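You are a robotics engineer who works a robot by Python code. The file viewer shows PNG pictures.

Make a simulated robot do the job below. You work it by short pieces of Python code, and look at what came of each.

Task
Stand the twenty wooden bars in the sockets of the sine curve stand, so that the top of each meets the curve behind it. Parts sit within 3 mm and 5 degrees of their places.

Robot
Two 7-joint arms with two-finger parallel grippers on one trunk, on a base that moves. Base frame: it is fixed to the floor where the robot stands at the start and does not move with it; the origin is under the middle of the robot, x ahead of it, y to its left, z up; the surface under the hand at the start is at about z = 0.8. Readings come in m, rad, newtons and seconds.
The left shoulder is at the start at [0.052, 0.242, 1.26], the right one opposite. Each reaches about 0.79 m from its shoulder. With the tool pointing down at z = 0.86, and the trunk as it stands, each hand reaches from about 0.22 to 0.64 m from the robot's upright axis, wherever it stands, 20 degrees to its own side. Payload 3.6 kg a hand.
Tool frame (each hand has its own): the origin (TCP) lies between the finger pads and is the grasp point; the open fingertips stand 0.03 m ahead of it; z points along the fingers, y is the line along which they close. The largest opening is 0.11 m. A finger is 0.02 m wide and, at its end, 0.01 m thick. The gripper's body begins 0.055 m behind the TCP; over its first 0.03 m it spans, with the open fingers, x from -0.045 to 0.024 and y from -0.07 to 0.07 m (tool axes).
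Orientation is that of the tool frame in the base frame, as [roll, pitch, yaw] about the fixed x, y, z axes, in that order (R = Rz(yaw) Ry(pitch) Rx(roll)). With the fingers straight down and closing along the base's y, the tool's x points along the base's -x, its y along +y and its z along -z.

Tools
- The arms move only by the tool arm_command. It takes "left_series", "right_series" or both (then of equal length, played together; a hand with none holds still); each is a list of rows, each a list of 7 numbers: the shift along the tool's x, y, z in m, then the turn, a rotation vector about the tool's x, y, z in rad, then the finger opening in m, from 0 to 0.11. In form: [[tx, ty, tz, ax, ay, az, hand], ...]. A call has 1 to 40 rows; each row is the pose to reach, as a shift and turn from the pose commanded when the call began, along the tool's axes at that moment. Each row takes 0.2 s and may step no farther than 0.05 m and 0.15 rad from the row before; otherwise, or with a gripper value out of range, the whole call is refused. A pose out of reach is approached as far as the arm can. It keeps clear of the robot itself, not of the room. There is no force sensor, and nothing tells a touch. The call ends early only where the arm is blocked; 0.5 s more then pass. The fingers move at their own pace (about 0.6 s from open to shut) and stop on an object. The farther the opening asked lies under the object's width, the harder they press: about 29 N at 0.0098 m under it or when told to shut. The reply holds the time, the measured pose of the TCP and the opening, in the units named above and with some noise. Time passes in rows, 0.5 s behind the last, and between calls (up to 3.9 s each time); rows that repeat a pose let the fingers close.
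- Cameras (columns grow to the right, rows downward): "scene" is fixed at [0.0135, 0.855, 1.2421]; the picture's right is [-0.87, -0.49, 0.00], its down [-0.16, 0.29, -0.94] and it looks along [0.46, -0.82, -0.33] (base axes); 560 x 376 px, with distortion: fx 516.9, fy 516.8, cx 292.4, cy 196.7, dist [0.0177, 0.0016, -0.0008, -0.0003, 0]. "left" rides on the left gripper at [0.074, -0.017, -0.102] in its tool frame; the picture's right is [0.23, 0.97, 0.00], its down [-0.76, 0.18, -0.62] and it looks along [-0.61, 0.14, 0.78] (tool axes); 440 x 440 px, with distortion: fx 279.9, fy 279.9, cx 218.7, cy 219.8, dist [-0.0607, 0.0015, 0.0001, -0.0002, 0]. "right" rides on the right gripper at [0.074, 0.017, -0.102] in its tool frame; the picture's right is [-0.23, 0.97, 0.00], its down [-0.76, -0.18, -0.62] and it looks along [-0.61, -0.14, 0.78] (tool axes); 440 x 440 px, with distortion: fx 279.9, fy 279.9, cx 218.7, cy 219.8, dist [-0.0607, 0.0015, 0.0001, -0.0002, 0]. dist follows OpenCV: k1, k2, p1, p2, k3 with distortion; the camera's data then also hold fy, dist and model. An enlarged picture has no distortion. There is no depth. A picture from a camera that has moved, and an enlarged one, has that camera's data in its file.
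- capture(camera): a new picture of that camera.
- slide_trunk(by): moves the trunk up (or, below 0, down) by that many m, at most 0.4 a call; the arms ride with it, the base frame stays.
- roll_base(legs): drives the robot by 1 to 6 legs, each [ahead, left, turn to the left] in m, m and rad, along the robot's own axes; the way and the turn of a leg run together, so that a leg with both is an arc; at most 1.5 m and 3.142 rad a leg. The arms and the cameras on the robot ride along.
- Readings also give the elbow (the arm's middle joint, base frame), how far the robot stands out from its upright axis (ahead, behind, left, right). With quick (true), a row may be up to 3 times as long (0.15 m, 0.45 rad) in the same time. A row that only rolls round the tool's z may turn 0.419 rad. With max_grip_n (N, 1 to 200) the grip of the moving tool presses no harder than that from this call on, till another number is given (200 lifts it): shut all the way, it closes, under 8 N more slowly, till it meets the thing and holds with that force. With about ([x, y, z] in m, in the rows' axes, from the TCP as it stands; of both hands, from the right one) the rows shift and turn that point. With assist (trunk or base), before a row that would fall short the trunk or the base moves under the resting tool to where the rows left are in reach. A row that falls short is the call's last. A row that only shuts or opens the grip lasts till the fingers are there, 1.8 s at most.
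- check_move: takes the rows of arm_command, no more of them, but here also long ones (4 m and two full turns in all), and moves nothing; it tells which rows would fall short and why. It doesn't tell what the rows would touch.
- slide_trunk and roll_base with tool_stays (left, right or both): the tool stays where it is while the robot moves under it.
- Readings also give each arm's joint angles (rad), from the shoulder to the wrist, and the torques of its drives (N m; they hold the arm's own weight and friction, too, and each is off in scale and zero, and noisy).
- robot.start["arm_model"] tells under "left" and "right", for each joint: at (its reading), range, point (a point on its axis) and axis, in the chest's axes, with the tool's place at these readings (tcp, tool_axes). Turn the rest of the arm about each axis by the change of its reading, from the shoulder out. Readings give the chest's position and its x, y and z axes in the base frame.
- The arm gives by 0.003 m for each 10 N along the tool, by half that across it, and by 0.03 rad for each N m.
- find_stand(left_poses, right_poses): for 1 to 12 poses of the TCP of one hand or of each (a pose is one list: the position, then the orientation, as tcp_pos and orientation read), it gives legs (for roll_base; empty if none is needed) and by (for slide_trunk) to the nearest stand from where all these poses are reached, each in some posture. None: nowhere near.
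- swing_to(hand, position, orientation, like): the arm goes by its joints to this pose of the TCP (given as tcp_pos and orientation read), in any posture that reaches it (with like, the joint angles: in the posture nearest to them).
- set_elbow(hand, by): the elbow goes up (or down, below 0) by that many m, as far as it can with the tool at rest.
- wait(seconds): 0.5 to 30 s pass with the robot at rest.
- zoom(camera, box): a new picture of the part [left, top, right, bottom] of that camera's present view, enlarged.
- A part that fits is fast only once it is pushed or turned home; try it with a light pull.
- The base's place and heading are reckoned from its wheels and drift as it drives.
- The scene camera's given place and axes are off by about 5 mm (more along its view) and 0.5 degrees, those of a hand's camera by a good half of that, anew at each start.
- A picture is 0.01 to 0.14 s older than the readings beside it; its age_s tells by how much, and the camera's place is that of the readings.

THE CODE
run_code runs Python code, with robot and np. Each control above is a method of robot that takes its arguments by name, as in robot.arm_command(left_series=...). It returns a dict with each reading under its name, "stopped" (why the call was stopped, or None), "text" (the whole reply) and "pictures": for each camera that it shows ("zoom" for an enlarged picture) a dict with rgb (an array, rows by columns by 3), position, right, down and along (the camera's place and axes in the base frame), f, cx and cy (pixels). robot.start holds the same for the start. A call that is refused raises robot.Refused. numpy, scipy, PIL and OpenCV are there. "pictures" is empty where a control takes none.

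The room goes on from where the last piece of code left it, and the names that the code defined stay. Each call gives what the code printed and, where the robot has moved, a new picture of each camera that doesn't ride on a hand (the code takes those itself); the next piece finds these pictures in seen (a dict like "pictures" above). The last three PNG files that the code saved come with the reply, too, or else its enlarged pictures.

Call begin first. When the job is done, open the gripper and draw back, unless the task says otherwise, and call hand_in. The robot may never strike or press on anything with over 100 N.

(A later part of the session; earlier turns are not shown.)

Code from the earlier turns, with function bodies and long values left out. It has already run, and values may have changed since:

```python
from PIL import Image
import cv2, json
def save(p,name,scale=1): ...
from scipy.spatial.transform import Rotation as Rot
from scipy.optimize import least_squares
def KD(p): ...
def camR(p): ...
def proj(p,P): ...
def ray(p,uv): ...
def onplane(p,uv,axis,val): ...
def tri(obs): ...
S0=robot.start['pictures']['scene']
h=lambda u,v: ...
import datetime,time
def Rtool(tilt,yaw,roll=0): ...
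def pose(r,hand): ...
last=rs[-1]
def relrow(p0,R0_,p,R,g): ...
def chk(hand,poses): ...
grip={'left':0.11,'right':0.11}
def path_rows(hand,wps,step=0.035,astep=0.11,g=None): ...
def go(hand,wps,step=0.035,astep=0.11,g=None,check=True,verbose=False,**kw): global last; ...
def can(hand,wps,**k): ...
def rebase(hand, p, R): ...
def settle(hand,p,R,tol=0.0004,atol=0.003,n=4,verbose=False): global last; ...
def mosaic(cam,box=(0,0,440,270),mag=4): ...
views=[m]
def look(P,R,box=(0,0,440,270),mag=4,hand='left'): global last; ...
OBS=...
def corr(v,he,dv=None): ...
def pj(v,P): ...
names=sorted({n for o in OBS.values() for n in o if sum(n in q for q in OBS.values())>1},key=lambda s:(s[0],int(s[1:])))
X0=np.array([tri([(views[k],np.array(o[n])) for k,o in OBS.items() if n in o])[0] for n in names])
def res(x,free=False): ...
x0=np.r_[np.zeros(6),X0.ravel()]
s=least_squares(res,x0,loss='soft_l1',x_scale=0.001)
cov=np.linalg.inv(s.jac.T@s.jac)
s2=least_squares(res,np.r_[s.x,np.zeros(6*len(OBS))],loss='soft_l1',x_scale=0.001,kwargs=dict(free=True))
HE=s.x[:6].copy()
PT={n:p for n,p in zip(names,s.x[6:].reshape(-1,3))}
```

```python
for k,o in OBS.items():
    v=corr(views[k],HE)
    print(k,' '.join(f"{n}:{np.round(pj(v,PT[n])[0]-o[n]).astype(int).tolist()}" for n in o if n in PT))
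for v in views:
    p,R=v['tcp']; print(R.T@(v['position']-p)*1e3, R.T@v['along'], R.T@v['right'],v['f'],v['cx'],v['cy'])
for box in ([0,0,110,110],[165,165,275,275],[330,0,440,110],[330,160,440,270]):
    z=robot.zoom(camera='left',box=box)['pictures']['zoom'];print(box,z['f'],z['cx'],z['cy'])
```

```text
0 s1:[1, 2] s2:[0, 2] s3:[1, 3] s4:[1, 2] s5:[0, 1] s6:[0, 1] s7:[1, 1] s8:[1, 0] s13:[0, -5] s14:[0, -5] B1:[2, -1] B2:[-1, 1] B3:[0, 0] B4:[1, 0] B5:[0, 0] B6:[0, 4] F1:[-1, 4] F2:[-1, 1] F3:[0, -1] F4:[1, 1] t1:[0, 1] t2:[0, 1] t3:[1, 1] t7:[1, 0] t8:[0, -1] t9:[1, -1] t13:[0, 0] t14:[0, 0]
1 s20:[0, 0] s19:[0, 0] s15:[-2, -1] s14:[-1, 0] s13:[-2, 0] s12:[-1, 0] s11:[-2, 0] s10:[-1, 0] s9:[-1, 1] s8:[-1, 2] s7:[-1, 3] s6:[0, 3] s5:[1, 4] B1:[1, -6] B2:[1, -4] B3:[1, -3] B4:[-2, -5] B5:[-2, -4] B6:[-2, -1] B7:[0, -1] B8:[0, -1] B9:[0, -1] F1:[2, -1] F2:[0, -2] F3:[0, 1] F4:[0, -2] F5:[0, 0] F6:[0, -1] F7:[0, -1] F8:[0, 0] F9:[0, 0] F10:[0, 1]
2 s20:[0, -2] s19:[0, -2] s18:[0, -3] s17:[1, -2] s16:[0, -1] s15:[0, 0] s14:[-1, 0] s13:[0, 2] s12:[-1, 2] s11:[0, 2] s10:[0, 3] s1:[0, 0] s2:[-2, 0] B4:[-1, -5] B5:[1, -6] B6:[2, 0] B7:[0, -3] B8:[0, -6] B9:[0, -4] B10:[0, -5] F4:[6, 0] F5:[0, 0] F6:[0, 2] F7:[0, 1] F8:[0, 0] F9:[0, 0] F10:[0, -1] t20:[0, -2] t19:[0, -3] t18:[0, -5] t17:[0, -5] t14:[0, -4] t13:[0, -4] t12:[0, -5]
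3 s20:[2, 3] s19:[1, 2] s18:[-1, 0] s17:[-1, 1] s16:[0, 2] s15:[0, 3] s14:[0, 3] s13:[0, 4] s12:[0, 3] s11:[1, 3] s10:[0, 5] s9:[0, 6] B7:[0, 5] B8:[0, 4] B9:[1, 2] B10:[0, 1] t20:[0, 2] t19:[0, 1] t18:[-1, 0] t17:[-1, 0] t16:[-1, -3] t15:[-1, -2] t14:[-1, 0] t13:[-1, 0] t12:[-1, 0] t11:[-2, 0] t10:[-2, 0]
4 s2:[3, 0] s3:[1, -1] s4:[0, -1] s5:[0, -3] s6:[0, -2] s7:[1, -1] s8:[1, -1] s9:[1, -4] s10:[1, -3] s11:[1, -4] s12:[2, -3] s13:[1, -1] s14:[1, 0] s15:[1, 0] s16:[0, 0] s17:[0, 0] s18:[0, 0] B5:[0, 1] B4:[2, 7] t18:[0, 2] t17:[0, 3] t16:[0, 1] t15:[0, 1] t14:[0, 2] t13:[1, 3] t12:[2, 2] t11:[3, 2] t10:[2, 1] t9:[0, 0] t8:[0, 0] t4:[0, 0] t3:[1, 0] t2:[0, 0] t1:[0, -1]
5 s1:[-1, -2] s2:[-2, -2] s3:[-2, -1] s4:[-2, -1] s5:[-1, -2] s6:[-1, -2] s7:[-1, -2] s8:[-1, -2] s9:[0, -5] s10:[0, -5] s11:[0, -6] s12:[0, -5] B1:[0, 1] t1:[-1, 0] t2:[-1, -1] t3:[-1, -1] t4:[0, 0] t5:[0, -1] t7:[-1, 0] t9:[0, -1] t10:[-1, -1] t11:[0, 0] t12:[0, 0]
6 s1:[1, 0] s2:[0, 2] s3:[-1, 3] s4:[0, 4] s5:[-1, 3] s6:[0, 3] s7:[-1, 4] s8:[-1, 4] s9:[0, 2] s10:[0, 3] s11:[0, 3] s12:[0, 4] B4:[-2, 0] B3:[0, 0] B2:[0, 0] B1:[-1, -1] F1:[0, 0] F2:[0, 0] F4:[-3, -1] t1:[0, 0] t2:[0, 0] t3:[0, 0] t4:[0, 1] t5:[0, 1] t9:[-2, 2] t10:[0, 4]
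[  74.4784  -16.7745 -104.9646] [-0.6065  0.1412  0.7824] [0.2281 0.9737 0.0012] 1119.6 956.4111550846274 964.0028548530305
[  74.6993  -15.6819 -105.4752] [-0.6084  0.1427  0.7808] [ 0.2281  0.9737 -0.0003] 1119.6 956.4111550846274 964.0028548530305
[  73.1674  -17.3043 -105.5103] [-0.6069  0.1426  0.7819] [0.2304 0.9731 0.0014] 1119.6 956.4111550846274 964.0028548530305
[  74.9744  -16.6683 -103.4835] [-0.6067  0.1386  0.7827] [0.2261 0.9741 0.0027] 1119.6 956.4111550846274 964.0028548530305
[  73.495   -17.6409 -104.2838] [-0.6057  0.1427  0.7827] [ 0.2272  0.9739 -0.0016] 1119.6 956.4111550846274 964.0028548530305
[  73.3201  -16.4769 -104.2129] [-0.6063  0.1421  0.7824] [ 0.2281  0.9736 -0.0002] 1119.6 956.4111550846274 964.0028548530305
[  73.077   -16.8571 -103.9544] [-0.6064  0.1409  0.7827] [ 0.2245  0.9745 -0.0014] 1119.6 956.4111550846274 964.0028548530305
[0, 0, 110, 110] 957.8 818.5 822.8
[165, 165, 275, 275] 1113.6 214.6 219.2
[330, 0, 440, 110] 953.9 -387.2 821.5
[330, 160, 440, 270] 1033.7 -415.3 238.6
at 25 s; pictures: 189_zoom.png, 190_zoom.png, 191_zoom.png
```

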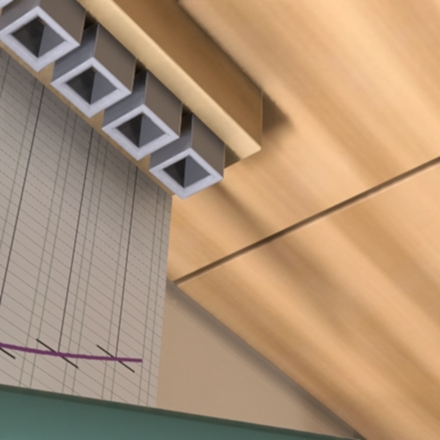

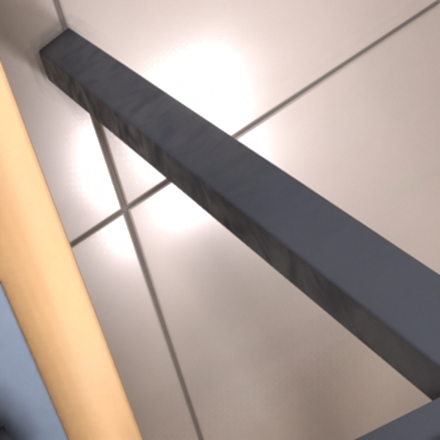

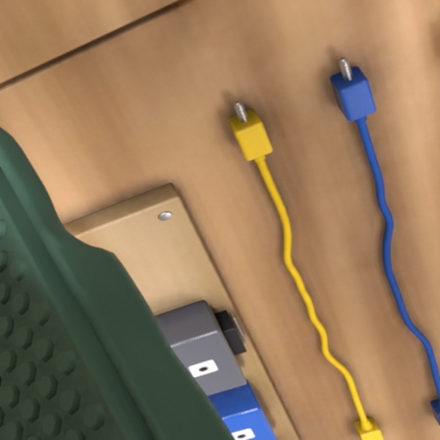

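```python
from scipy.ndimage import map_coordinates, gaussian_filter
def prep(v):
    if 'fl' not in v: v['fl']=gaussian_filter(v['rgb'].astype(np.float32),(0.8,0.8,0))
    return v['fl']
def edge_meas(v,A,B,mode,w=4,inside=None,n=7,trim=0.15,ch=None):
    """returns two image points on the measured line (at 1/4 and 3/4) and a strength"""
    im=prep(v); a,b=pj(v,np.array([A,B])); L=np.linalg.norm(b-a)
    if L<12: return None
    H,W=im.shape[:2]
    for q in(a,b):
        if not(w+3<q[0]<W-w-3 and w+3<q[1]<H-w-3): return None
    t=(b-a)/L; nn=np.array([-t[1],t[0]])
    if inside is not None and (pj(v,inside)[0]-a)@nn<0: nn=-nn
    offs=np.arange(-w-2,w+2.01,0.25); out=[]
    for lo,hi in((trim,0.5),(0.5,1-trim)):
        ss=np.linspace(lo,hi,max(4,int(L*(hi-lo))))
        P=a[None,None]+ss[:,None,None]*(b-a)+offs[None,:,None]*nn
        pr=np.stack([map_coordinates(im[...,c],[P[...,1],P[...,0]],order=1) for c in range(3)],-1)
        if (pr.sum(-1)<3).any(): return None
        pr=pr.mean(0)
        if mode=='ridge':
            g=pr[:,0]; sc=np.zeros_like(g); sc[8:-8]=(g[:-16]+g[16:])/2-g[8:-8]
        else:
            d=np.zeros_like(pr); d[3:-3]=pr[6:]-pr[:-6]
            sc=np.linalg.norm(d,axis=1)/1.7 if mode=='any' else d[:,2 if ch is None else ch]*(1 if mode=='bright' else -1)
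        sc2=sc.copy(); sc2[:8]=-1e9; sc2[-8:]=-1e9
        i=int(np.argmax(sc2))
        if i<=8 or i>=len(sc)-9: return None
        den=sc[i-2]-2*sc[i]+sc[i+2]; dd=0 if den>=0 else np.clip((sc[i-2]-sc[i+2])/(2*den),-1,1)*0.5
        out.append((a+(lo+hi)/2*(b-a)+(offs[i]+dd)*nn,sc[i],offs[i]+dd))
    if abs(out[0][2]-out[1][2])>1.5: return None
    return np.array([out[0][0],out[1][0]]),min(out[0][1],out[1][1])
# mask of the gripper in the mosaic (open fingers)
GP=[np.array([(30,985),(105,985),(230,865),(330,735),(400,735),(465,640),(560,650),(560,800),(400,1065),(1000,1160),(1000,1173),(0,1173),(0,985)]),
    np.array([(1355,822),(1430,845),(1490,955),(1545,975),(1670,1173),(1385,1173),(1290,940)])]
GM=np.zeros((1173,1927),np.uint8);cv2.fillPoly(GM,GP,1)
def frame(yaw): return np.array([np.cos(yaw),np.sin(yaw),0]),np.array([-np.sin(yaw),np.cos(yaw),0])
EZ=np.array([0,0,1.])
def sq(c,ex,ey,a): 
    q=[c-a*ex-a*ey,c-a*ex+a*ey,c+a*ex+a*ey,c+a*ex-a*ey]; return [(q[i],q[(i+1)%4]) for i in range(4)]
# params
par=dict(sx=0.5452,sy=0.4152,sz=0.8645,syaw=0.100,sp=0.03,sa=0.0123,bd=0.030,tu=0.0)
tz0=[.9475,.9625,.9753,.984,.9884,.9886,.9843,.9751,.9619,.9474,.9318,.9168,.905,.8958,.8904,.8902,.896,.9043,.9153,.9316]
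for i in range(20): par[f't{i+1}']=tz0[i]
def stand_lines(p):
    ex,ey=frame(p['syaw']);o=np.array([p['sx'],p['sy'],p['sz']]);Ls={}
    for i in range(20):
        c=o-ey*p['sp']*i
        for j,(A,B) in enumerate(sq(c,ex,ey,p['sa'])): Ls[f's{i+1}_{j}']=(A,B,'bright',c)
        t=c+ex*p['bd'];t[2]=p[f't{i+1}']
        Ls[f't{i+1}_h']=(t-ey*0.011,t+ey*0.011,'ridge',None)
        Ls[f't{i+1}_v']=(t-EZ*0.003,t-EZ*min(0.03,t[2]-0.868),'ridge',None)
    return Ls
# initial per-view poses from the hand-read points and the straight model
def model_pts(p):
    ex,ey=frame(p['syaw']);o=np.array([p['sx'],p['sy'],p['sz']]);D={}
    for i in range(20):
        c=o-ey*p['sp']*i;D[f's{i+1}']=c;t=c+ex*p['bd'];t[2]=p[f't{i+1}'];D[f't{i+1}']=t
    return D
bn=[n for n in names if n[0] in 'BF'];pk=[k for k in par if k not in('sa','tu')]
def tcpcam(v):
    p,R=v['tcp'];w=dict(v)
    w.update(position=p+R@np.array([0.0739,-0.0168,-0.1045]),right=R@np.array([0.2276,0.9738,0]),along=R@np.array([-0.6067,0.1415,0.7822]))
    w['down']=np.cross(w['along'],w['right']);return w
def res2(x,vs,sig):
    he=x[:6];p=dict(par);p.update(zip(pk,x[6:6+len(pk)]));D=model_pts(p);i0=6+len(pk)
    D.update(zip(bn,x[i0:i0+3*len(bn)].reshape(-1,3)));dv=x[i0+3*len(bn):].reshape(-1,6);out=[]
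    for k,o in OBS.items():
        v=corr(vs[k],he,dv[k]);out.append((pj(v,np.array([D[n] for n in o]))-np.array(list(o.values()))).ravel())
    out.append((dv/np.array([sig[0]]*3+[sig[1]]*3)).ravel());return np.concatenate(out)
x0=np.r_[HE,[par[k] for k in pk],np.array([PT[n] for n in bn]).ravel(),np.zeros(6*7)]
for nm,vs in(('tcp',[tcpcam(v) for v in views]),('given',views)):
  for sig in((1e-5,1e-5),(.001,.003)):
    s=least_squares(res2,x0,loss='soft_l1',x_scale=0.001,args=(vs,sig),max_nfev=25)
    print(nm,sig,'rms',np.sqrt(np.mean(s.fun**2)),'he',s.x[:6]*1e3,dict(zip(pk[:6],np.round(s.x[6:12],5))))
  print(s.x[-42:].reshape(-1,6)*1e3)
```

```text
tcp (1e-05, 1e-05) rms 1.945973365007487 he [-1.9965 -4.384  -6.5527 -6.8747  4.8291 -1.1454] {'sx': np.float64(0.54446), 'sy': np.float64(0.41404), 'sz': np.float64(0.86389), 'syaw': np.float64(0.10328), 'sp': np.float64(0.02993), 'bd': np.float64(0.02972)}
tcp (0.001, 0.003) rms 1.0952231802875227 he [-3.6345 -6.238  -2.2599 -0.2821 10.7091 -2.5016] {'sx': np.float64(0.54289), 'sy': np.float64(0.41378), 'sz': np.float64(0.85802), 'syaw': np.float64(0.10977), 'sp': np.float64(0.02992), 'bd': np.float64(0.03029)}
[[ 0.8238  1.3335  0.1921 -4.4279  0.097  -1.2314]
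 [-2.1154 -0.8416  0.2824  3.3119 -9.6644  0.6906]
 [ 0.2566  0.2476 -1.3652 -1.2767 -8.4794  0.0476]
 [-0.0153  0.1785 -1.9852  1.8792 -3.4921 -2.8969]
 [-0.0072 -0.2364  0.7417 -0.5022  6.0821  2.4494]
 [-0.1021  0.0531  1.1636 -1.6256  9.5813  0.8794]
 [ 0.1452 -0.4301 -0.1155 -0.6439  0.9843  0.2105]]
given (1e-05, 1e-05) rms 1.8688025812284845 he [-1.0989 -1.4017 -7.1702 -1.4966  5.5223  0.3594] {'sx': np.float64(0.54431), 'sy': np.float64(0.41562), 'sz': np.float64(0.86434), 'syaw': np.float64(0.10237), 'sp': np.float64(0.02997), 'bd': np.float64(0.03002)}
given (0.001, 0.003) rms 1.092271941649325 he [-2.257  -4.4348 -2.5599  0.7849 12.1964 -3.494 ] {'sx': np.float64(0.54273), 'sy': np.float64(0.41648), 'sz': np.float64(0.85845), 'syaw': np.float64(0.11156), 'sp': np.float64(0.02998), 'bd': np.float64(0.03051)}
[[ 0.9458  1.6094  0.0225 -3.6245  0.567  -1.6612]
 [-1.329  -1.955  -0.1635  1.6355 -6.7279  0.2096]
 [-0.171   0.1952 -1.7914 -0.7192 -6.3851 -2.7331]
 [ 0.2344 -0.0114 -0.6306  3.0095 -3.7783 -0.6151]
 [-0.0003  0.4849  0.5573 -1.1928  5.4807  2.167 ]
 [-0.4778  0.0224  1.0717 -0.9142 10.4465  0.5666]
 [ 0.5525 -0.746   0.3467 -0.7269 -0.3673  2.7904]]
at 25 s; pictures: none, as the robot has not moved
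```

```python
x=s.x; HE=x[:6].copy(); par.update(zip(pk,x[6:6+len(pk)])); i0=6+len(pk)
BT={n:p for n,p in zip(bn,x[i0:i0+3*len(bn)].reshape(-1,3))}; DV=[d.copy() for d in x[-42:].reshape(-1,6)]
# rack socket outer corners read by hand for a first guess (empty socket F7, views 1 and 2)
v1=corr(views[1],HE,DV[1]);v2=corr(views[2],HE,DV[2])
print(tri([(v1,np.array((725,322))),(v2,np.array((1234,444)))]),tri([(v1,np.array((795,338))),(v2,np.array((1297,457)))]))
print('plate',tri([(corr(views[0],HE,DV[0]),np.array((1503,185))),(v1,np.array((1844,466))),(corr(views[6],HE,DV[6]),np.array((1511,565)))]))
for n in bn: print(n,BT[n])
def overlay(v,Ls,name,crop=None,sc=1,pts=None):
    im=v['rgb'].copy()
    if crop is None: crop=(0,0,im.shape[1],im.shape[0])
    im=im[crop[1]:crop[3],crop[0]:crop[2]]
    if sc!=1: im=cv2.resize(im,None,fx=sc,fy=sc,interpolation=cv2.INTER_CUBIC)
    im=np.ascontiguousarray(im)
    T=lambda q:tuple(np.round(((q-crop[:2]+0.5)*sc-0.5)*16).astype(int).tolist())
    for L in Ls:
        Pc=(np.array([L[0],L[1]])-v['position'])@v['along']
        if Pc.min()<0.02: continue
        a,b=pj(v,np.array([L[0],L[1]]))
        if max(abs(a).max(),abs(b).max())>6000: continue
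        cv2.line(im,T(a),T(b),(255,0,0) if len(L)<5 else L[4],1,cv2.LINE_AA,4)
    if pts is not None:
        for q in pts: cv2.circle(im,T(np.array(q)),24,(0,255,0),-1,cv2.LINE_AA,4)
    Image.fromarray(im).save(name)
overlay(corr(views[5],HE,DV[5]),stand_lines(par).values(),'o.png',(500,250,1400,950),2)
```

```text
(array([0.3777, 0.0271, 0.8184]), [array([-0.1,  1. ]), array([ 0.3, -0.9])]) (array([0.3745, 0.0493, 0.8187]), [array([-0. ,  0.3]), array([ 0.1, -0.3])])
plate (array([0.2934, 0.4126, 0.8036]), [array([-0.8,  0.1]), array([ 2.5, -1.2]), array([-1.8,  0.1])])
B1 [0.3937 0.3614 0.9498]
B2 [0.3999 0.3031 0.9236]
B3 [0.4068 0.2466 0.9351]
B4 [0.413  0.1887 0.9347]
B5 [0.4198 0.1311 0.9443]
B6 [0.426  0.0734 0.9074]
B7 [0.4318 0.0156 0.9448]
B8 [ 0.4382 -0.0419  0.9491]
B9 [ 0.4451 -0.0994  0.9067]
B10 [ 0.4511 -0.1563  0.9225]
F1 [0.3264 0.3804 0.8809]
F2 [0.3323 0.3238 0.8941]
F3 [0.3397 0.2669 0.8656]
F4 [0.3453 0.2091 0.8922]
F5 [0.3522 0.1518 0.856 ]
F6 [0.3586 0.0937 0.8652]
F7 [0.3533 0.0168 0.8543]
F8 [ 0.3716 -0.0212  0.849 ]
F9 [ 0.3778 -0.0785  0.8494]
F10 [ 0.384  -0.1357  0.8769]
at 25 s; pictures: o.png
```

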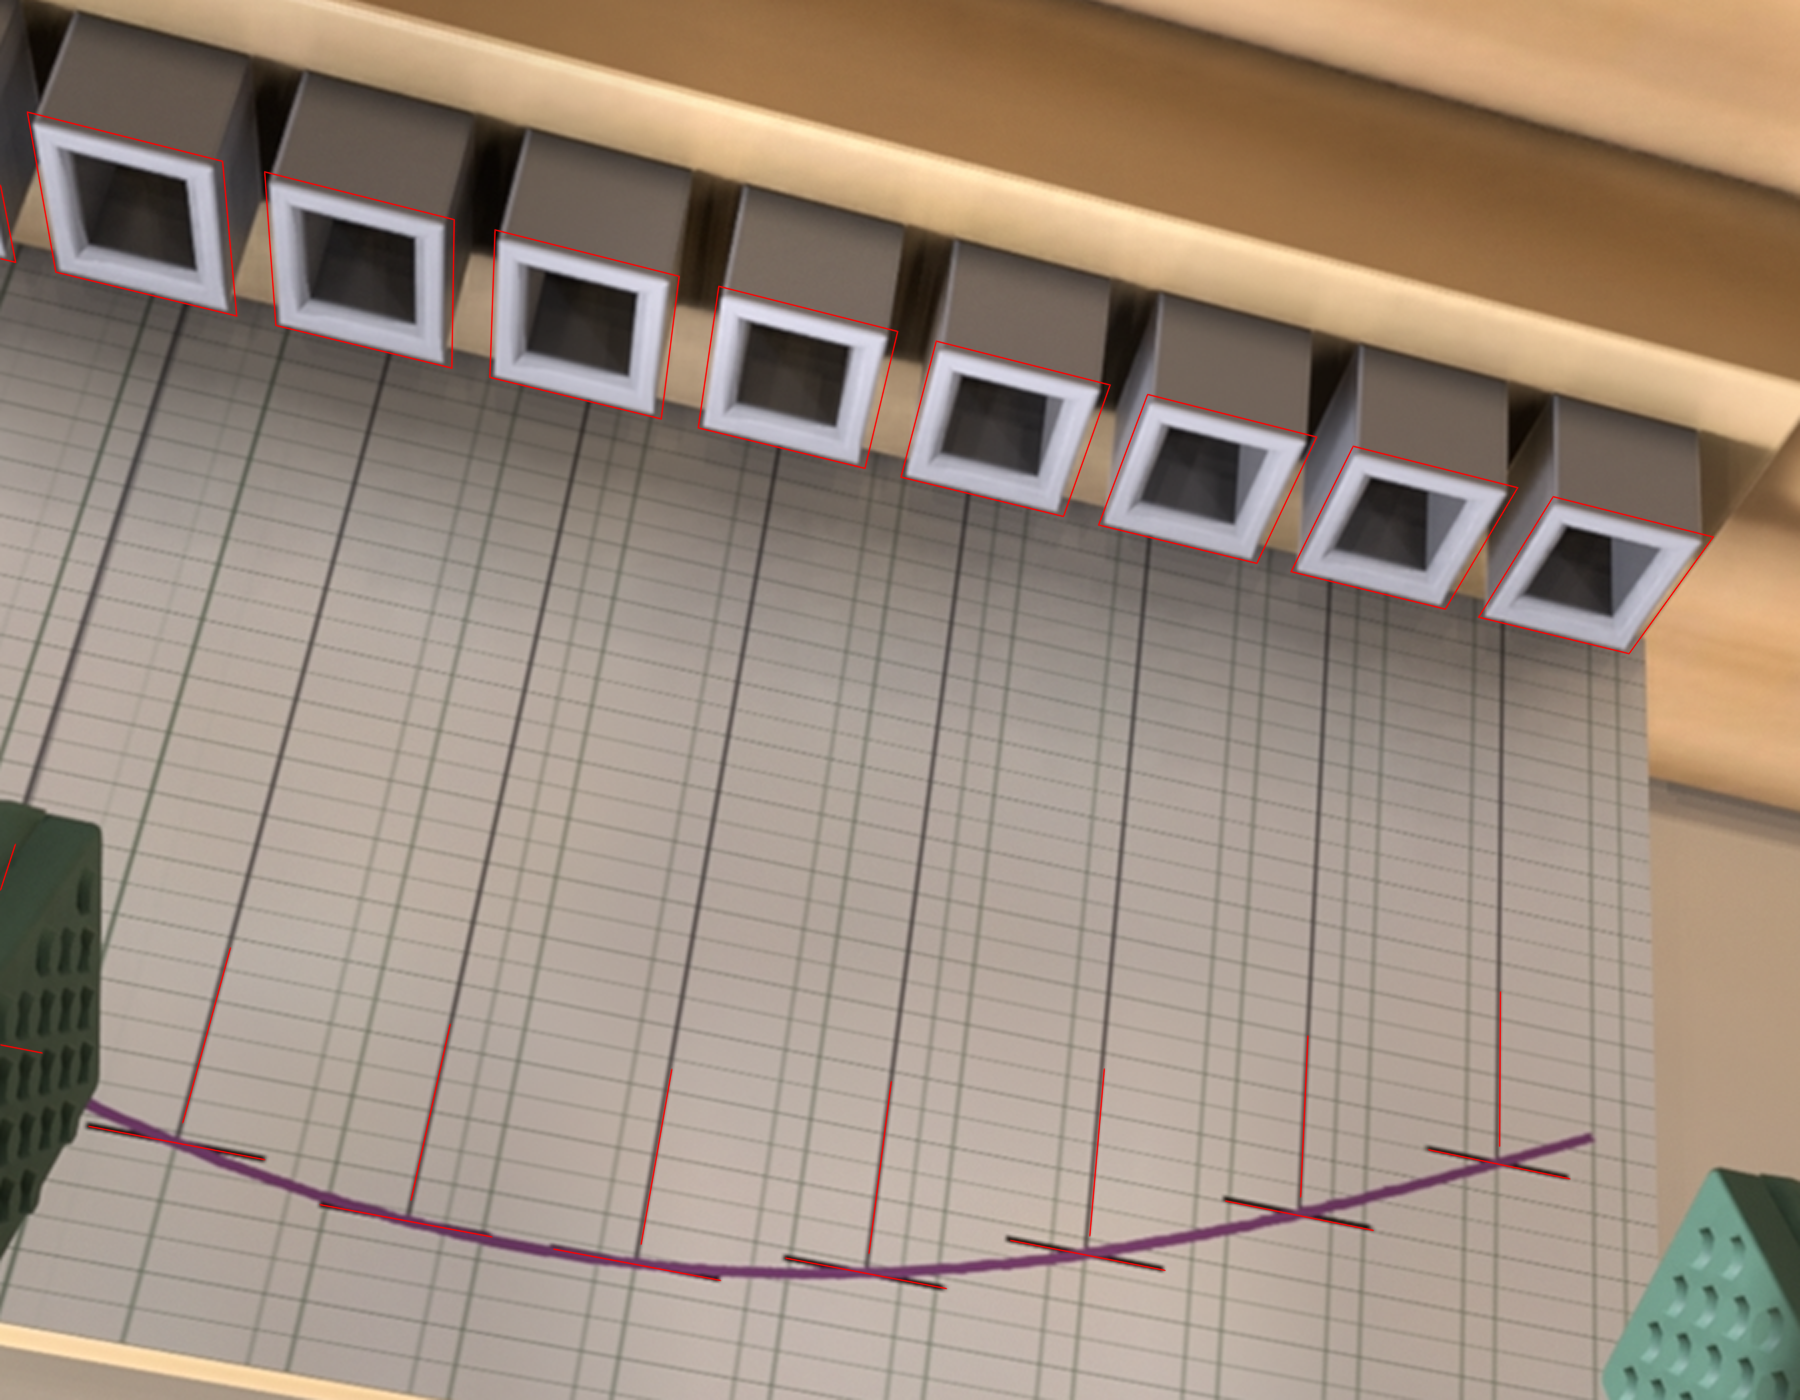

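```python
par['sa']=0.0115
par.update(ryaw=0.112,rp=0.058,rz=0.8185,ra=0.0113,Bx=0.3936,By=0.3617,Fx=0.3262,Fy=0.3820,b=0.007,btop=1.008,bz=0.84)
bars=[f'B{i}' for i in range(1,11)]+[f'F{i}' for i in range(1,11)]
for n in bars: par.update({n+'x':BT[n][0],n+'y':BT[n][1],n+'z':BT[n][2],n+'r':0.112})
def rack_c(p,n):
    ex,ey=frame(p['ryaw']);return np.array([p[n[0]+'x'],p[n[0]+'y'],p['rz']])-ey*p['rp']*(int(n[1:])-1)
def sock_c(p,i):
    ex,ey=frame(p['syaw']);return np.array([p['sx'],p['sy'],p['sz']])-ey*p['sp']*(i-1)
q=onplane(v1,[(700,207),(717,243),(692,277),(654,238)],2,par['F7z']);print(q)
d=q[1]-q[0];par['F7r']=float(np.arctan2(d[1],d[0]));print('F7 yaw',np.degrees(par['F7r']))
def line_of(p,key):
    k0,j=key.split('_')
    if k0[0]=='s':
        ex,ey=frame(p['syaw']);c=sock_c(p,int(k0[1:]));A,B=sq(c,ex,ey,p['sa'])[int(j)];return A,B,'bright',c
    if k0[0]=='t':
        ex,ey=frame(p['syaw']);t=sock_c(p,int(k0[1:]))+ex*p['bd'];t[2]=p[k0]
        if j=='a': return t-ey*0.012,t-ey*0.002,'ridge',None
        if j=='b': return t+ey*0.012,t+ey*0.002,'ridge',None
        if j=='v': return t-EZ*0.003,t-EZ*min(0.035,t[2]-0.866),'ridge',None
        if j=='w': 
            t[2]=0.895;return t,t-EZ*0.028,'ridge',None
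    if k0[0]=='r':
        ex,ey=frame(p['ryaw']);c=rack_c(p,k0[1:]);A,B=sq(c,ex,ey,p['ra'])[int(j)];return A,B,'any',c
    ex,ey=frame(p[k0+'r']);c=np.array([p[k0+'x'],p[k0+'y'],p[k0+'z']])
    j=int(j)
    if j<4: A,B=sq(c,ex,ey,p['b']-0.0003)[j];return A-EZ*0.0003,B-EZ*0.0003,'any',c
    A=sq(c,ex,ey,p['b']-0.0003)[j-4][0];return A,A-EZ*min(0.06,c[2]-0.82),'any',c
def boxes(p,placed={}):
    out=[]
    for n in bars:
        if n+'x' in p and n not in gone: out.append((n,np.array([p[n+'x'],p[n+'y']]),p[n+'r'],p['b'],0.803,p[n+'z']))
    return out
gone=set()
def hidden(v,P,bx,skip=None):
    o=np.array(v['position'])
    for n,c,yaw,hw,z0,z1 in bx:
        if n==skip: continue
        ex,ey=frame(yaw);M=np.array([ex,ey,EZ]);cc=np.r_[c,(z0+z1)/2];hs=np.array([hw+0.001,hw+0.001,(z1-z0)/2+0.001])
        a=M@(o-cc);d=(P-o)@M.T
        with np.errstate(divide='ignore',invalid='ignore'):
            t1=(-hs-a)/d;t2=(hs-a)/d
        tn=np.minimum(t1,t2).max(1);tf=np.maximum(t1,t2).min(1)
        if ((tn<tf)&(tn<1)&(tf>0)).any(): return True
    return False
def keys_for(v,p,what='strb'):
    ks=[]
    if 's' in what: ks+=[f's{i}_{j}' for i in range(1,21) for j in range(4)]
    if 't' in what: ks+=[f't{i}_{j}' for i in range(1,21) for j in 'abv']+[f't{i}_w' for i in list(range(1,12))+[20]]
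    if 'r' in what: ks+=[f'r{n}_{j}' for n in bars for j in range(4)]
    if 'b' in what:
      for n in bars:
        if n in gone: continue
        ex,ey=frame(p[n+'r']);c=np.array([p[n+'x'],p[n+'y'],p[n+'z']]);d=v['position']-c
        vis=[d@nn>p['b'] for nn in(-ex,ey,ex,-ey)]
        ks+=[f'{n}_{j}' for j in range(4) if not vis[j]]          # silhouette edges of the top
        ks+=[f'{n}_{4+j}' for j in range(4) if vis[j]!=vis[j-1]]   # upright silhouette edges
    return ks
def measure(v,p,w=4,what='strb',mask=None,extra=[]):
    bx=boxes(p)+list(extra);out={}
    mask=v.get('mask',GM) if mask is None else mask
    for k in keys_for(v,p,what):
        A,B,mode,c=line_of(p,k);P=A+(B-A)*np.array([.12,.5,.88])[:,None]
        if ((P-v['position'])@v['along']).min()<0.03: continue
        uv=np.round(pj(v,P)).astype(int)
        if (uv<0).any() or (uv>=mask.shape[::-1]).any() or mask[uv[:,1],uv[:,0]].any(): continue
        if hidden(v,P,bx,skip=k.split('_')[0]): continue
        m=edge_meas(v,A,B,mode,w=w,inside=c)
        if m is not None and m[1]>(8 if mode!='any' else 7): out[k]=m[0]
    return out
def lres(v,Ls,E):
    if not E: return np.zeros(0)
    a=pj(v,np.array([Ls[k][0] for k in E]));b=pj(v,np.array([Ls[k][1] for k in E]));t=b-a;t/=np.linalg.norm(t,axis=1,keepdims=True)
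    q=np.array(list(E.values()))-a[:,None]
    return (q[...,1]*t[:,None,0]-q[...,0]*t[:,None,1]).ravel()
def BA(vidx,fk,EE,sig=(.001,.004),fithe=True):
    global HE
    allk=sorted({k for E in EE for k in E});cache={}
    dep={}
    def f(x):
        p=dict(par);p.update(zip(fk,x[6:6+len(fk)]));key=x[6:6+len(fk)].tobytes()
        if key not in cache:
            if len(cache)>3: cache.clear()
            cache[key]={k:line_of(p,k) for k in allk}
        Ls=cache[key];dv=x[6+len(fk):].reshape(-1,6)
        return np.concatenate([lres(corr(views[k],x[:6],dv[i]),Ls,EE[i]) for i,k in enumerate(vidx)]+[(dv/np.array([sig[0]]*3+[sig[1]]*3)).ravel()*0.5,x[:6]/np.array([.003]*3+[.005]*3)*0.5,(x[6:6+len(fk)]-x0[6:6+len(fk)])/0.05])
    x0=np.r_[HE,[par[k] for k in fk],np.ravel([DV[k] for k in vidx])]
    s=least_squares(f,x0,loss='cauchy',f_scale=0.6,x_scale=0.001,max_nfev=12)
    HE=s.x[:6].copy();par.update(zip(fk,s.x[6:6+len(fk)]))
    for i,k in enumerate(vidx): DV[k]=s.x[6+len(fk):].reshape(-1,6)[i].copy()
    n=sum(2*len(E) for E in EE);print('n',n,'median',np.median(abs(s.fun[:n])),'frac>1.5',np.mean(abs(s.fun[:n])>1.5))
    return s
for v in views: prep(v)
fk=[k for k in par if k not in('tu','sp','btop','bz')]
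t=time.time()
for w in(5,3):
    EE=[measure(corr(views[k],HE,DV[k]),par,w) for k in range(7)];print([len(E) for E in EE])
    sb=BA(range(7),fk,EE);print(time.time()-t)
print(HE*1e3);print(np.array(DV)*1e3);print({k:round(float(v),5) for k,v in par.items() if not(k[0] in'BF' and k[1].isdigit())})
v=corr(views[1],HE,DV[1]);overlay(v,[line_of(par,k) for k in keys_for(v,par)],'o.png',(450,150,1400,800),2,[q for m in EE[1].values() for q in m])
```

```text
[[0.3447 0.019  0.8543]
 [0.3514 0.0251 0.8543]
 [0.3618 0.02   0.8543]
 [0.356  0.0083 0.8543]]
F7 yaw 42.14828432143461
[144, 146, 152, 92, 133, 90, 130]
n 1774 median 0.3585532958378397 frac>1.5 0.0665163472378805
10.57188868522644
[136, 169, 165, 104, 130, 89, 128]
n 1842 median 0.27229216910768184 frac>1.5 0.03691639522258415
20.785468339920044
[-1.987  -4.3755 -2.4135  1.5332 11.3471 -4.0536]
[[ 0.5891  1.2312  0.1539 -1.8991 -0.2704 -1.9523]
 [-0.7333 -1.5753 -1.0921 -0.2438 -4.1864  1.3501]
 [-0.0035  0.3698 -1.565  -1.8547 -4.5192 -2.2593]
 [-0.1364  0.1973 -1.1093  1.599  -4.4069  0.1042]
 [ 0.0756  0.5826  0.9698 -0.1086  5.0259  1.2506]
 [-0.1417  0.014   1.4467  0.0553  9.605   0.263 ]
 [ 0.1662 -1.2218  0.5506 -0.724  -1.0584  2.2667]]
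{'sx': 0.54337, 'sy': 0.41626, 'sz': 0.85924, 'syaw': 0.11157, 'sp': 0.02998, 'sa': 0.0114, 'bd': 0.02985, 'tu': 0.0, 't1': 0.94214, 't2': 0.95697, 't3': 0.96971, 't4': 0.97886, 't5': 0.98369, 't6': 0.98372, 't7': 0.97883, 't8': 0.9696, 't9': 0.95685, 't10': 0.942, 't11': 0.92631, 't12': 0.9115, 't13': 0.89869, 't14': 0.88952, 't15': 0.88465, 't16': 0.88458, 't17': 0.88945, 't18': 0.89858, 't19': 0.90894, 't20': 0.92546, 'ryaw': 0.11185, 'rp': 0.05794, 'rz': 0.81807, 'ra': 0.01096, 'Bx': 0.39372, 'By': 0.36131, 'Fx': 0.32606, 'Fy': 0.38224, 'b': 0.0069, 'btop': 1.008, 'bz': 0.84}
at 25 s; pictures: o.png
```

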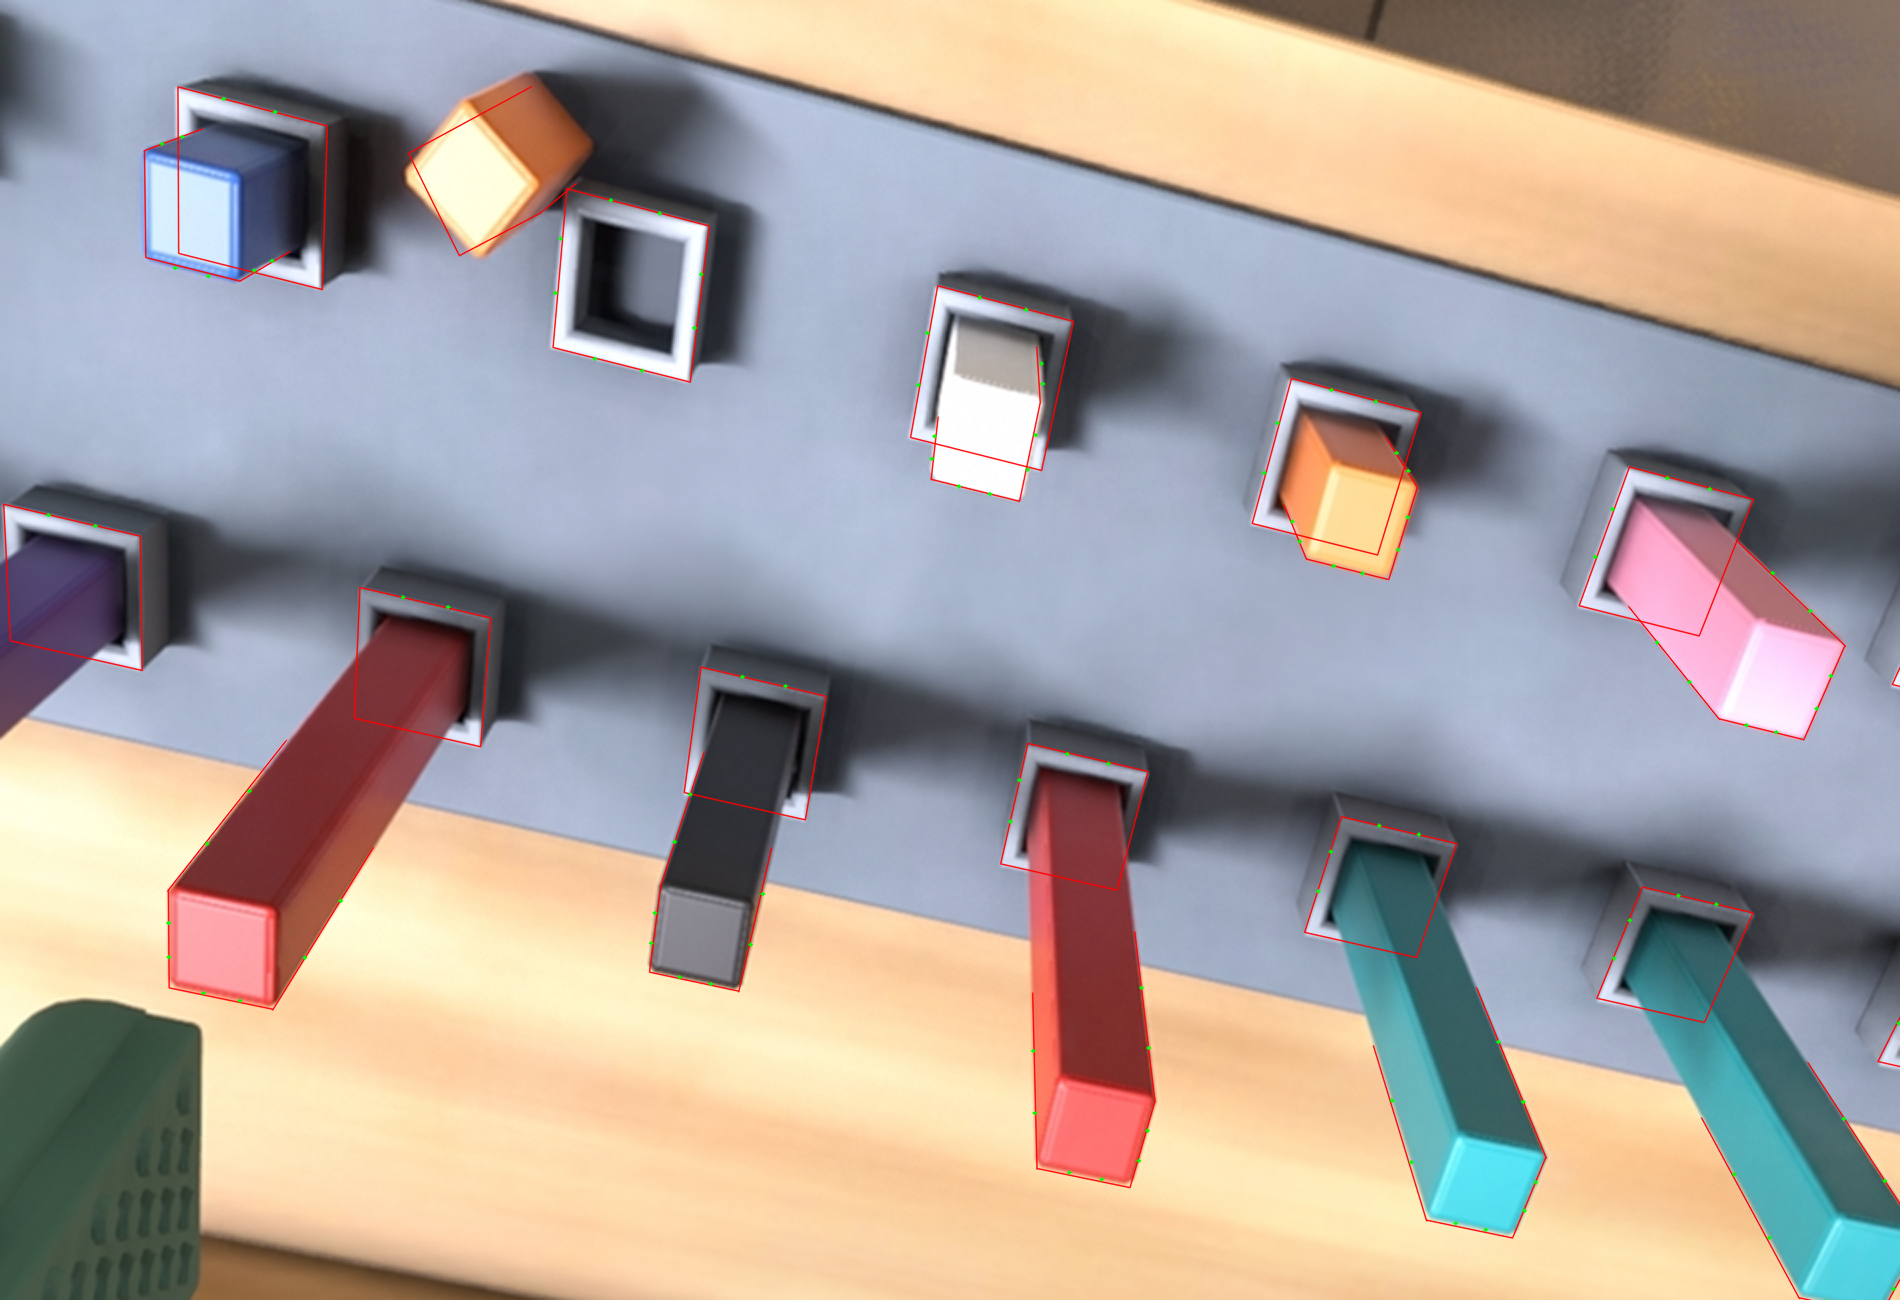

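```python
par['F7r']=np.radians(56);par['t19']=0.9115;par['t20']=0.9264
for w in(6,3):
    EE=[measure(corr(views[k],HE,DV[k]),par,w) for k in range(7)];sb=BA(range(7),fk,EE)
print(HE*1e3)
for n in bars:
    c=rack_c(par,n);ex,ey=frame(par['ryaw']);d=np.array([par[n+'x'],par[n+'y'],0])-c
    print(n,round(par[n+'z'],4),'off',round(d@ex*1e3,1),round(d@ey*1e3,1),'yaw',round(np.degrees(par[n+'r']-par['ryaw']),1))
print([round(par[f't{i}'],4) for i in range(1,21)])
P,R_=(0.30,0.42,1.05),Rtool(0,33.4)
print(can('left',[(P,R_)]))
go('left',[((0.30,0.42,1.10),R_),(P,R_)],g=0.02);last=robot.wait(seconds=0.5)
print(proj(S0,P))
g1=mosaic('scene',(150,0,450,250),3);save(g1,'g1.png')
```

```text
n 1808 median 0.2597304336137367 frac>1.5 0.046460176991150445
n 1878 median 0.20750649242721586 frac>1.5 0.02023429179978701
[-1.9201 -4.0177 -2.4984  2.1064 11.3183 -3.975 ]
B1 0.9498 off 0.4 0.4 yaw 0.0
B2 0.9229 off 0.2 -0.1 yaw 0.0
B3 0.9348 off 0.5 0.3 yaw 0.0
B4 0.9353 off 0.3 -0.1 yaw 0.0
B5 0.9446 off 0.1 -0.1 yaw 0.0
B6 0.9079 off 0.1 -0.1 yaw 0.0
B7 0.9448 off -0.1 -0.0 yaw 0.0
B8 0.9492 off 0.1 0.0 yaw 0.0
B9 0.9072 off 0.2 -0.1 yaw 0.0
B10 0.9221 off -0.3 0.1 yaw 0.0
F1 0.8804 off -0.2 -1.2 yaw 0.0
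F2 0.8938 off -0.2 -1.1 yaw 0.0
F3 0.8644 off 0.4 0.2 yaw 0.0
F4 0.8926 off 0.1 -0.2 yaw 0.0
F5 0.8551 off 0.3 0.3 yaw 0.0
F6 0.8644 off 0.3 0.2 yaw 0.0
F7 0.8547 off -14.0 -18.7 yaw 49.6
F8 0.8507 off 0.0 0.1 yaw 0.0
F9 0.8487 off -0.2 0.3 yaw 0.0
F10 0.8776 off 0.1 -0.2 yaw 0.0
[np.float64(0.9423), np.float64(0.9571), np.float64(0.9698), np.float64(0.979), np.float64(0.9838), np.float64(0.9838), np.float64(0.9789), np.float64(0.9697), np.float64(0.9569), np.float64(0.9421), np.float64(0.9264), np.float64(0.9116), np.float64(0.8988), np.float64(0.8896), np.float64(0.8848), np.float64(0.8847), np.float64(0.8896), np.float64(0.8987), np.float64(0.9115), np.float64(0.9217)]
every row is in reach
[[255.7143 204.8312]]
at 28 s; pictures: scene, g1.png
```

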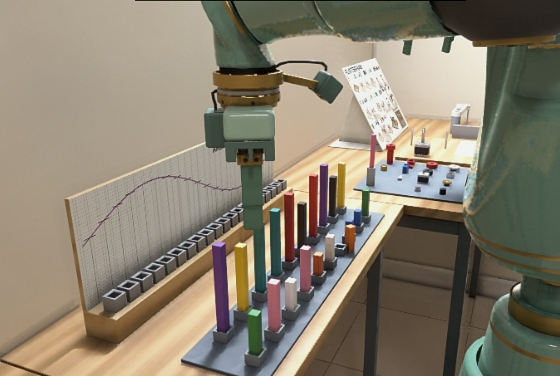

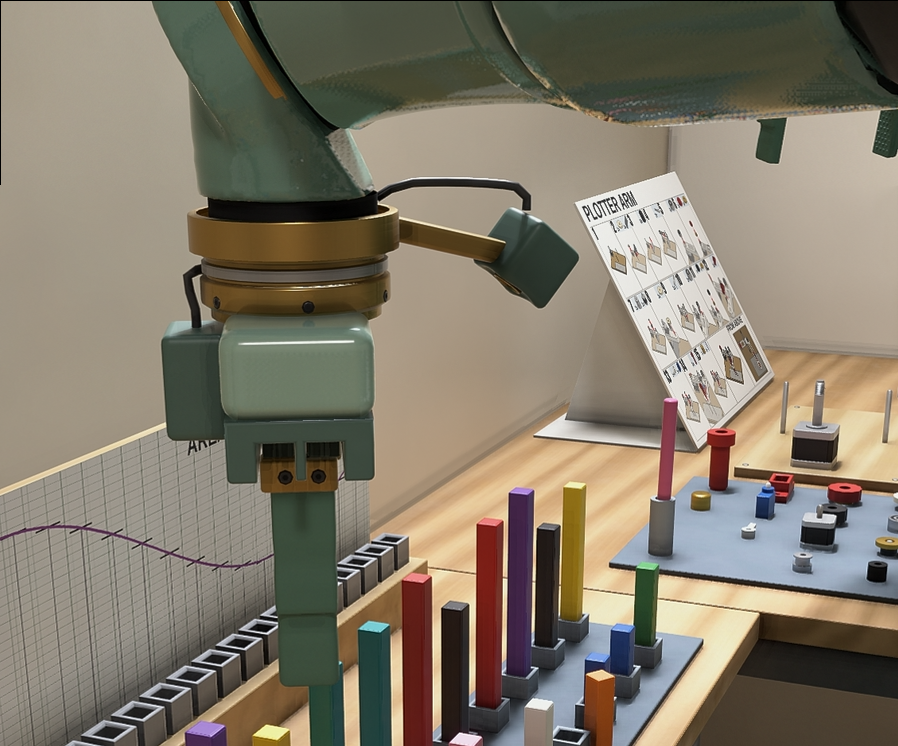

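```python
P,R_=(0.30,0.42,1.05),Rtool(0,-56.6)
go('left',[(P,R_)],g=0.014);last=robot.wait(seconds=0.5)
print(last['left_gripper_width'])
z=robot.zoom(camera='scene',box=[195,140,335,234])['pictures']['zoom'];g2=z;g2['tcp']=pose(last,'left')
p,R=g2['tcp']
Ls=[(p+R@np.array([0.01,y,0.03]),p+R@np.array([0.01,y,-0.055])) for y in(-0.023,-0.017,-0.007,0.007,0.017,0.023)]+[(p+R@np.array([0.01,-0.03,zz]),p+R@np.array([0.01,0.03,zz])) for zz in(0.03,0.02,0.01,0,-0.01,-0.02)]
overlay(g2,Ls,'g2.png',None,3)
```

```text
0.014
at 32 s; pictures: scene, g2.png
```

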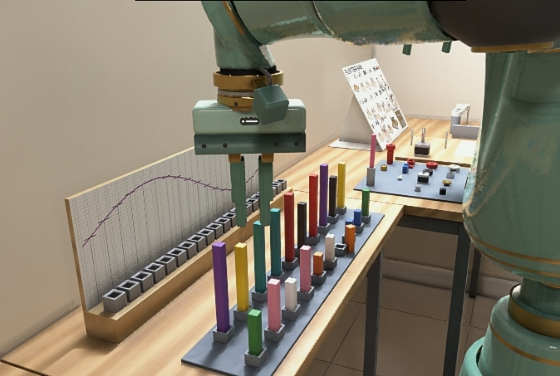

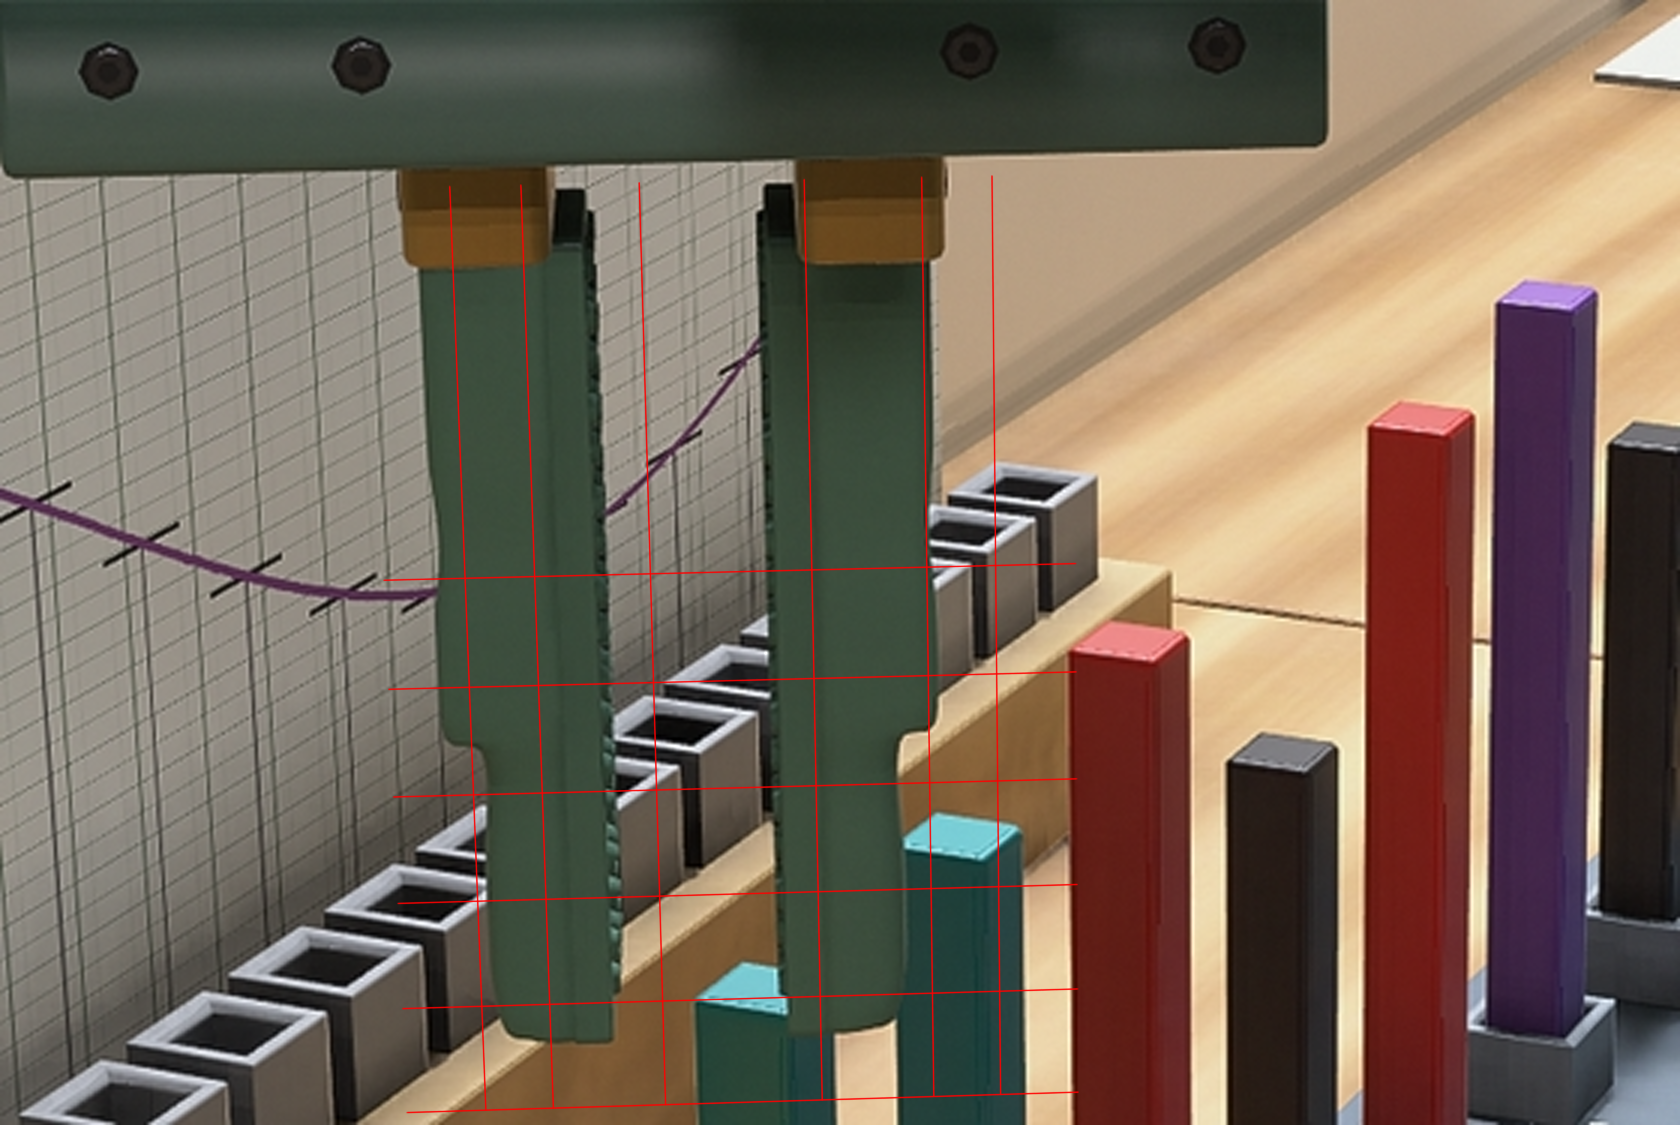

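```python
P,R_=(0.40,0.30,1.08),Rtool(30,6.4)
go('left',[(P,R_)],g=0.06)
def setgrip(g,hand='left',**kw):
    global last
    last=robot.arm_command(**{hand+'_series':[[0,0,0,0,0,0,float(g)]]*2},**kw);grip[hand]=g
    return last[hand+'_gripper_width']
FV={}
nomcam=dict(position=np.array([0.0739,-0.0168,-0.1045]),right=np.array([0.2276,0.9738,0]),along=np.array([-0.6067,0.1415,0.7822]));nomcam['down']=np.cross(nomcam['along'],nomcam['right'])
for i,g in enumerate((0.10,0.05,0.014)):
    w=setgrip(g);last=robot.wait(seconds=0.5);w=last['left_gripper_width'];m=mosaic('left');FV[w]=m
    tv=dict(m);tv.update(nomcam);tv=corr(tv,HE)
    Ls=[]
    for sy in(-1,1):
        c=[np.array([x_,sy*w/2,z_]) for x_,z_ in((0.01,-0.04),(0.01,0.03),(-0.01,0.03),(-0.01,-0.04))]
        Ls+=[(c[j],c[j+1]) for j in range(3)]
    overlay(tv,Ls,f'f{i}.png',(0,550,1800,1173),1);print(w)
```

```text
0.0994
0.0495
0.0134
at 38 s; pictures: scene, f0.png, f1.png, f2.png
```

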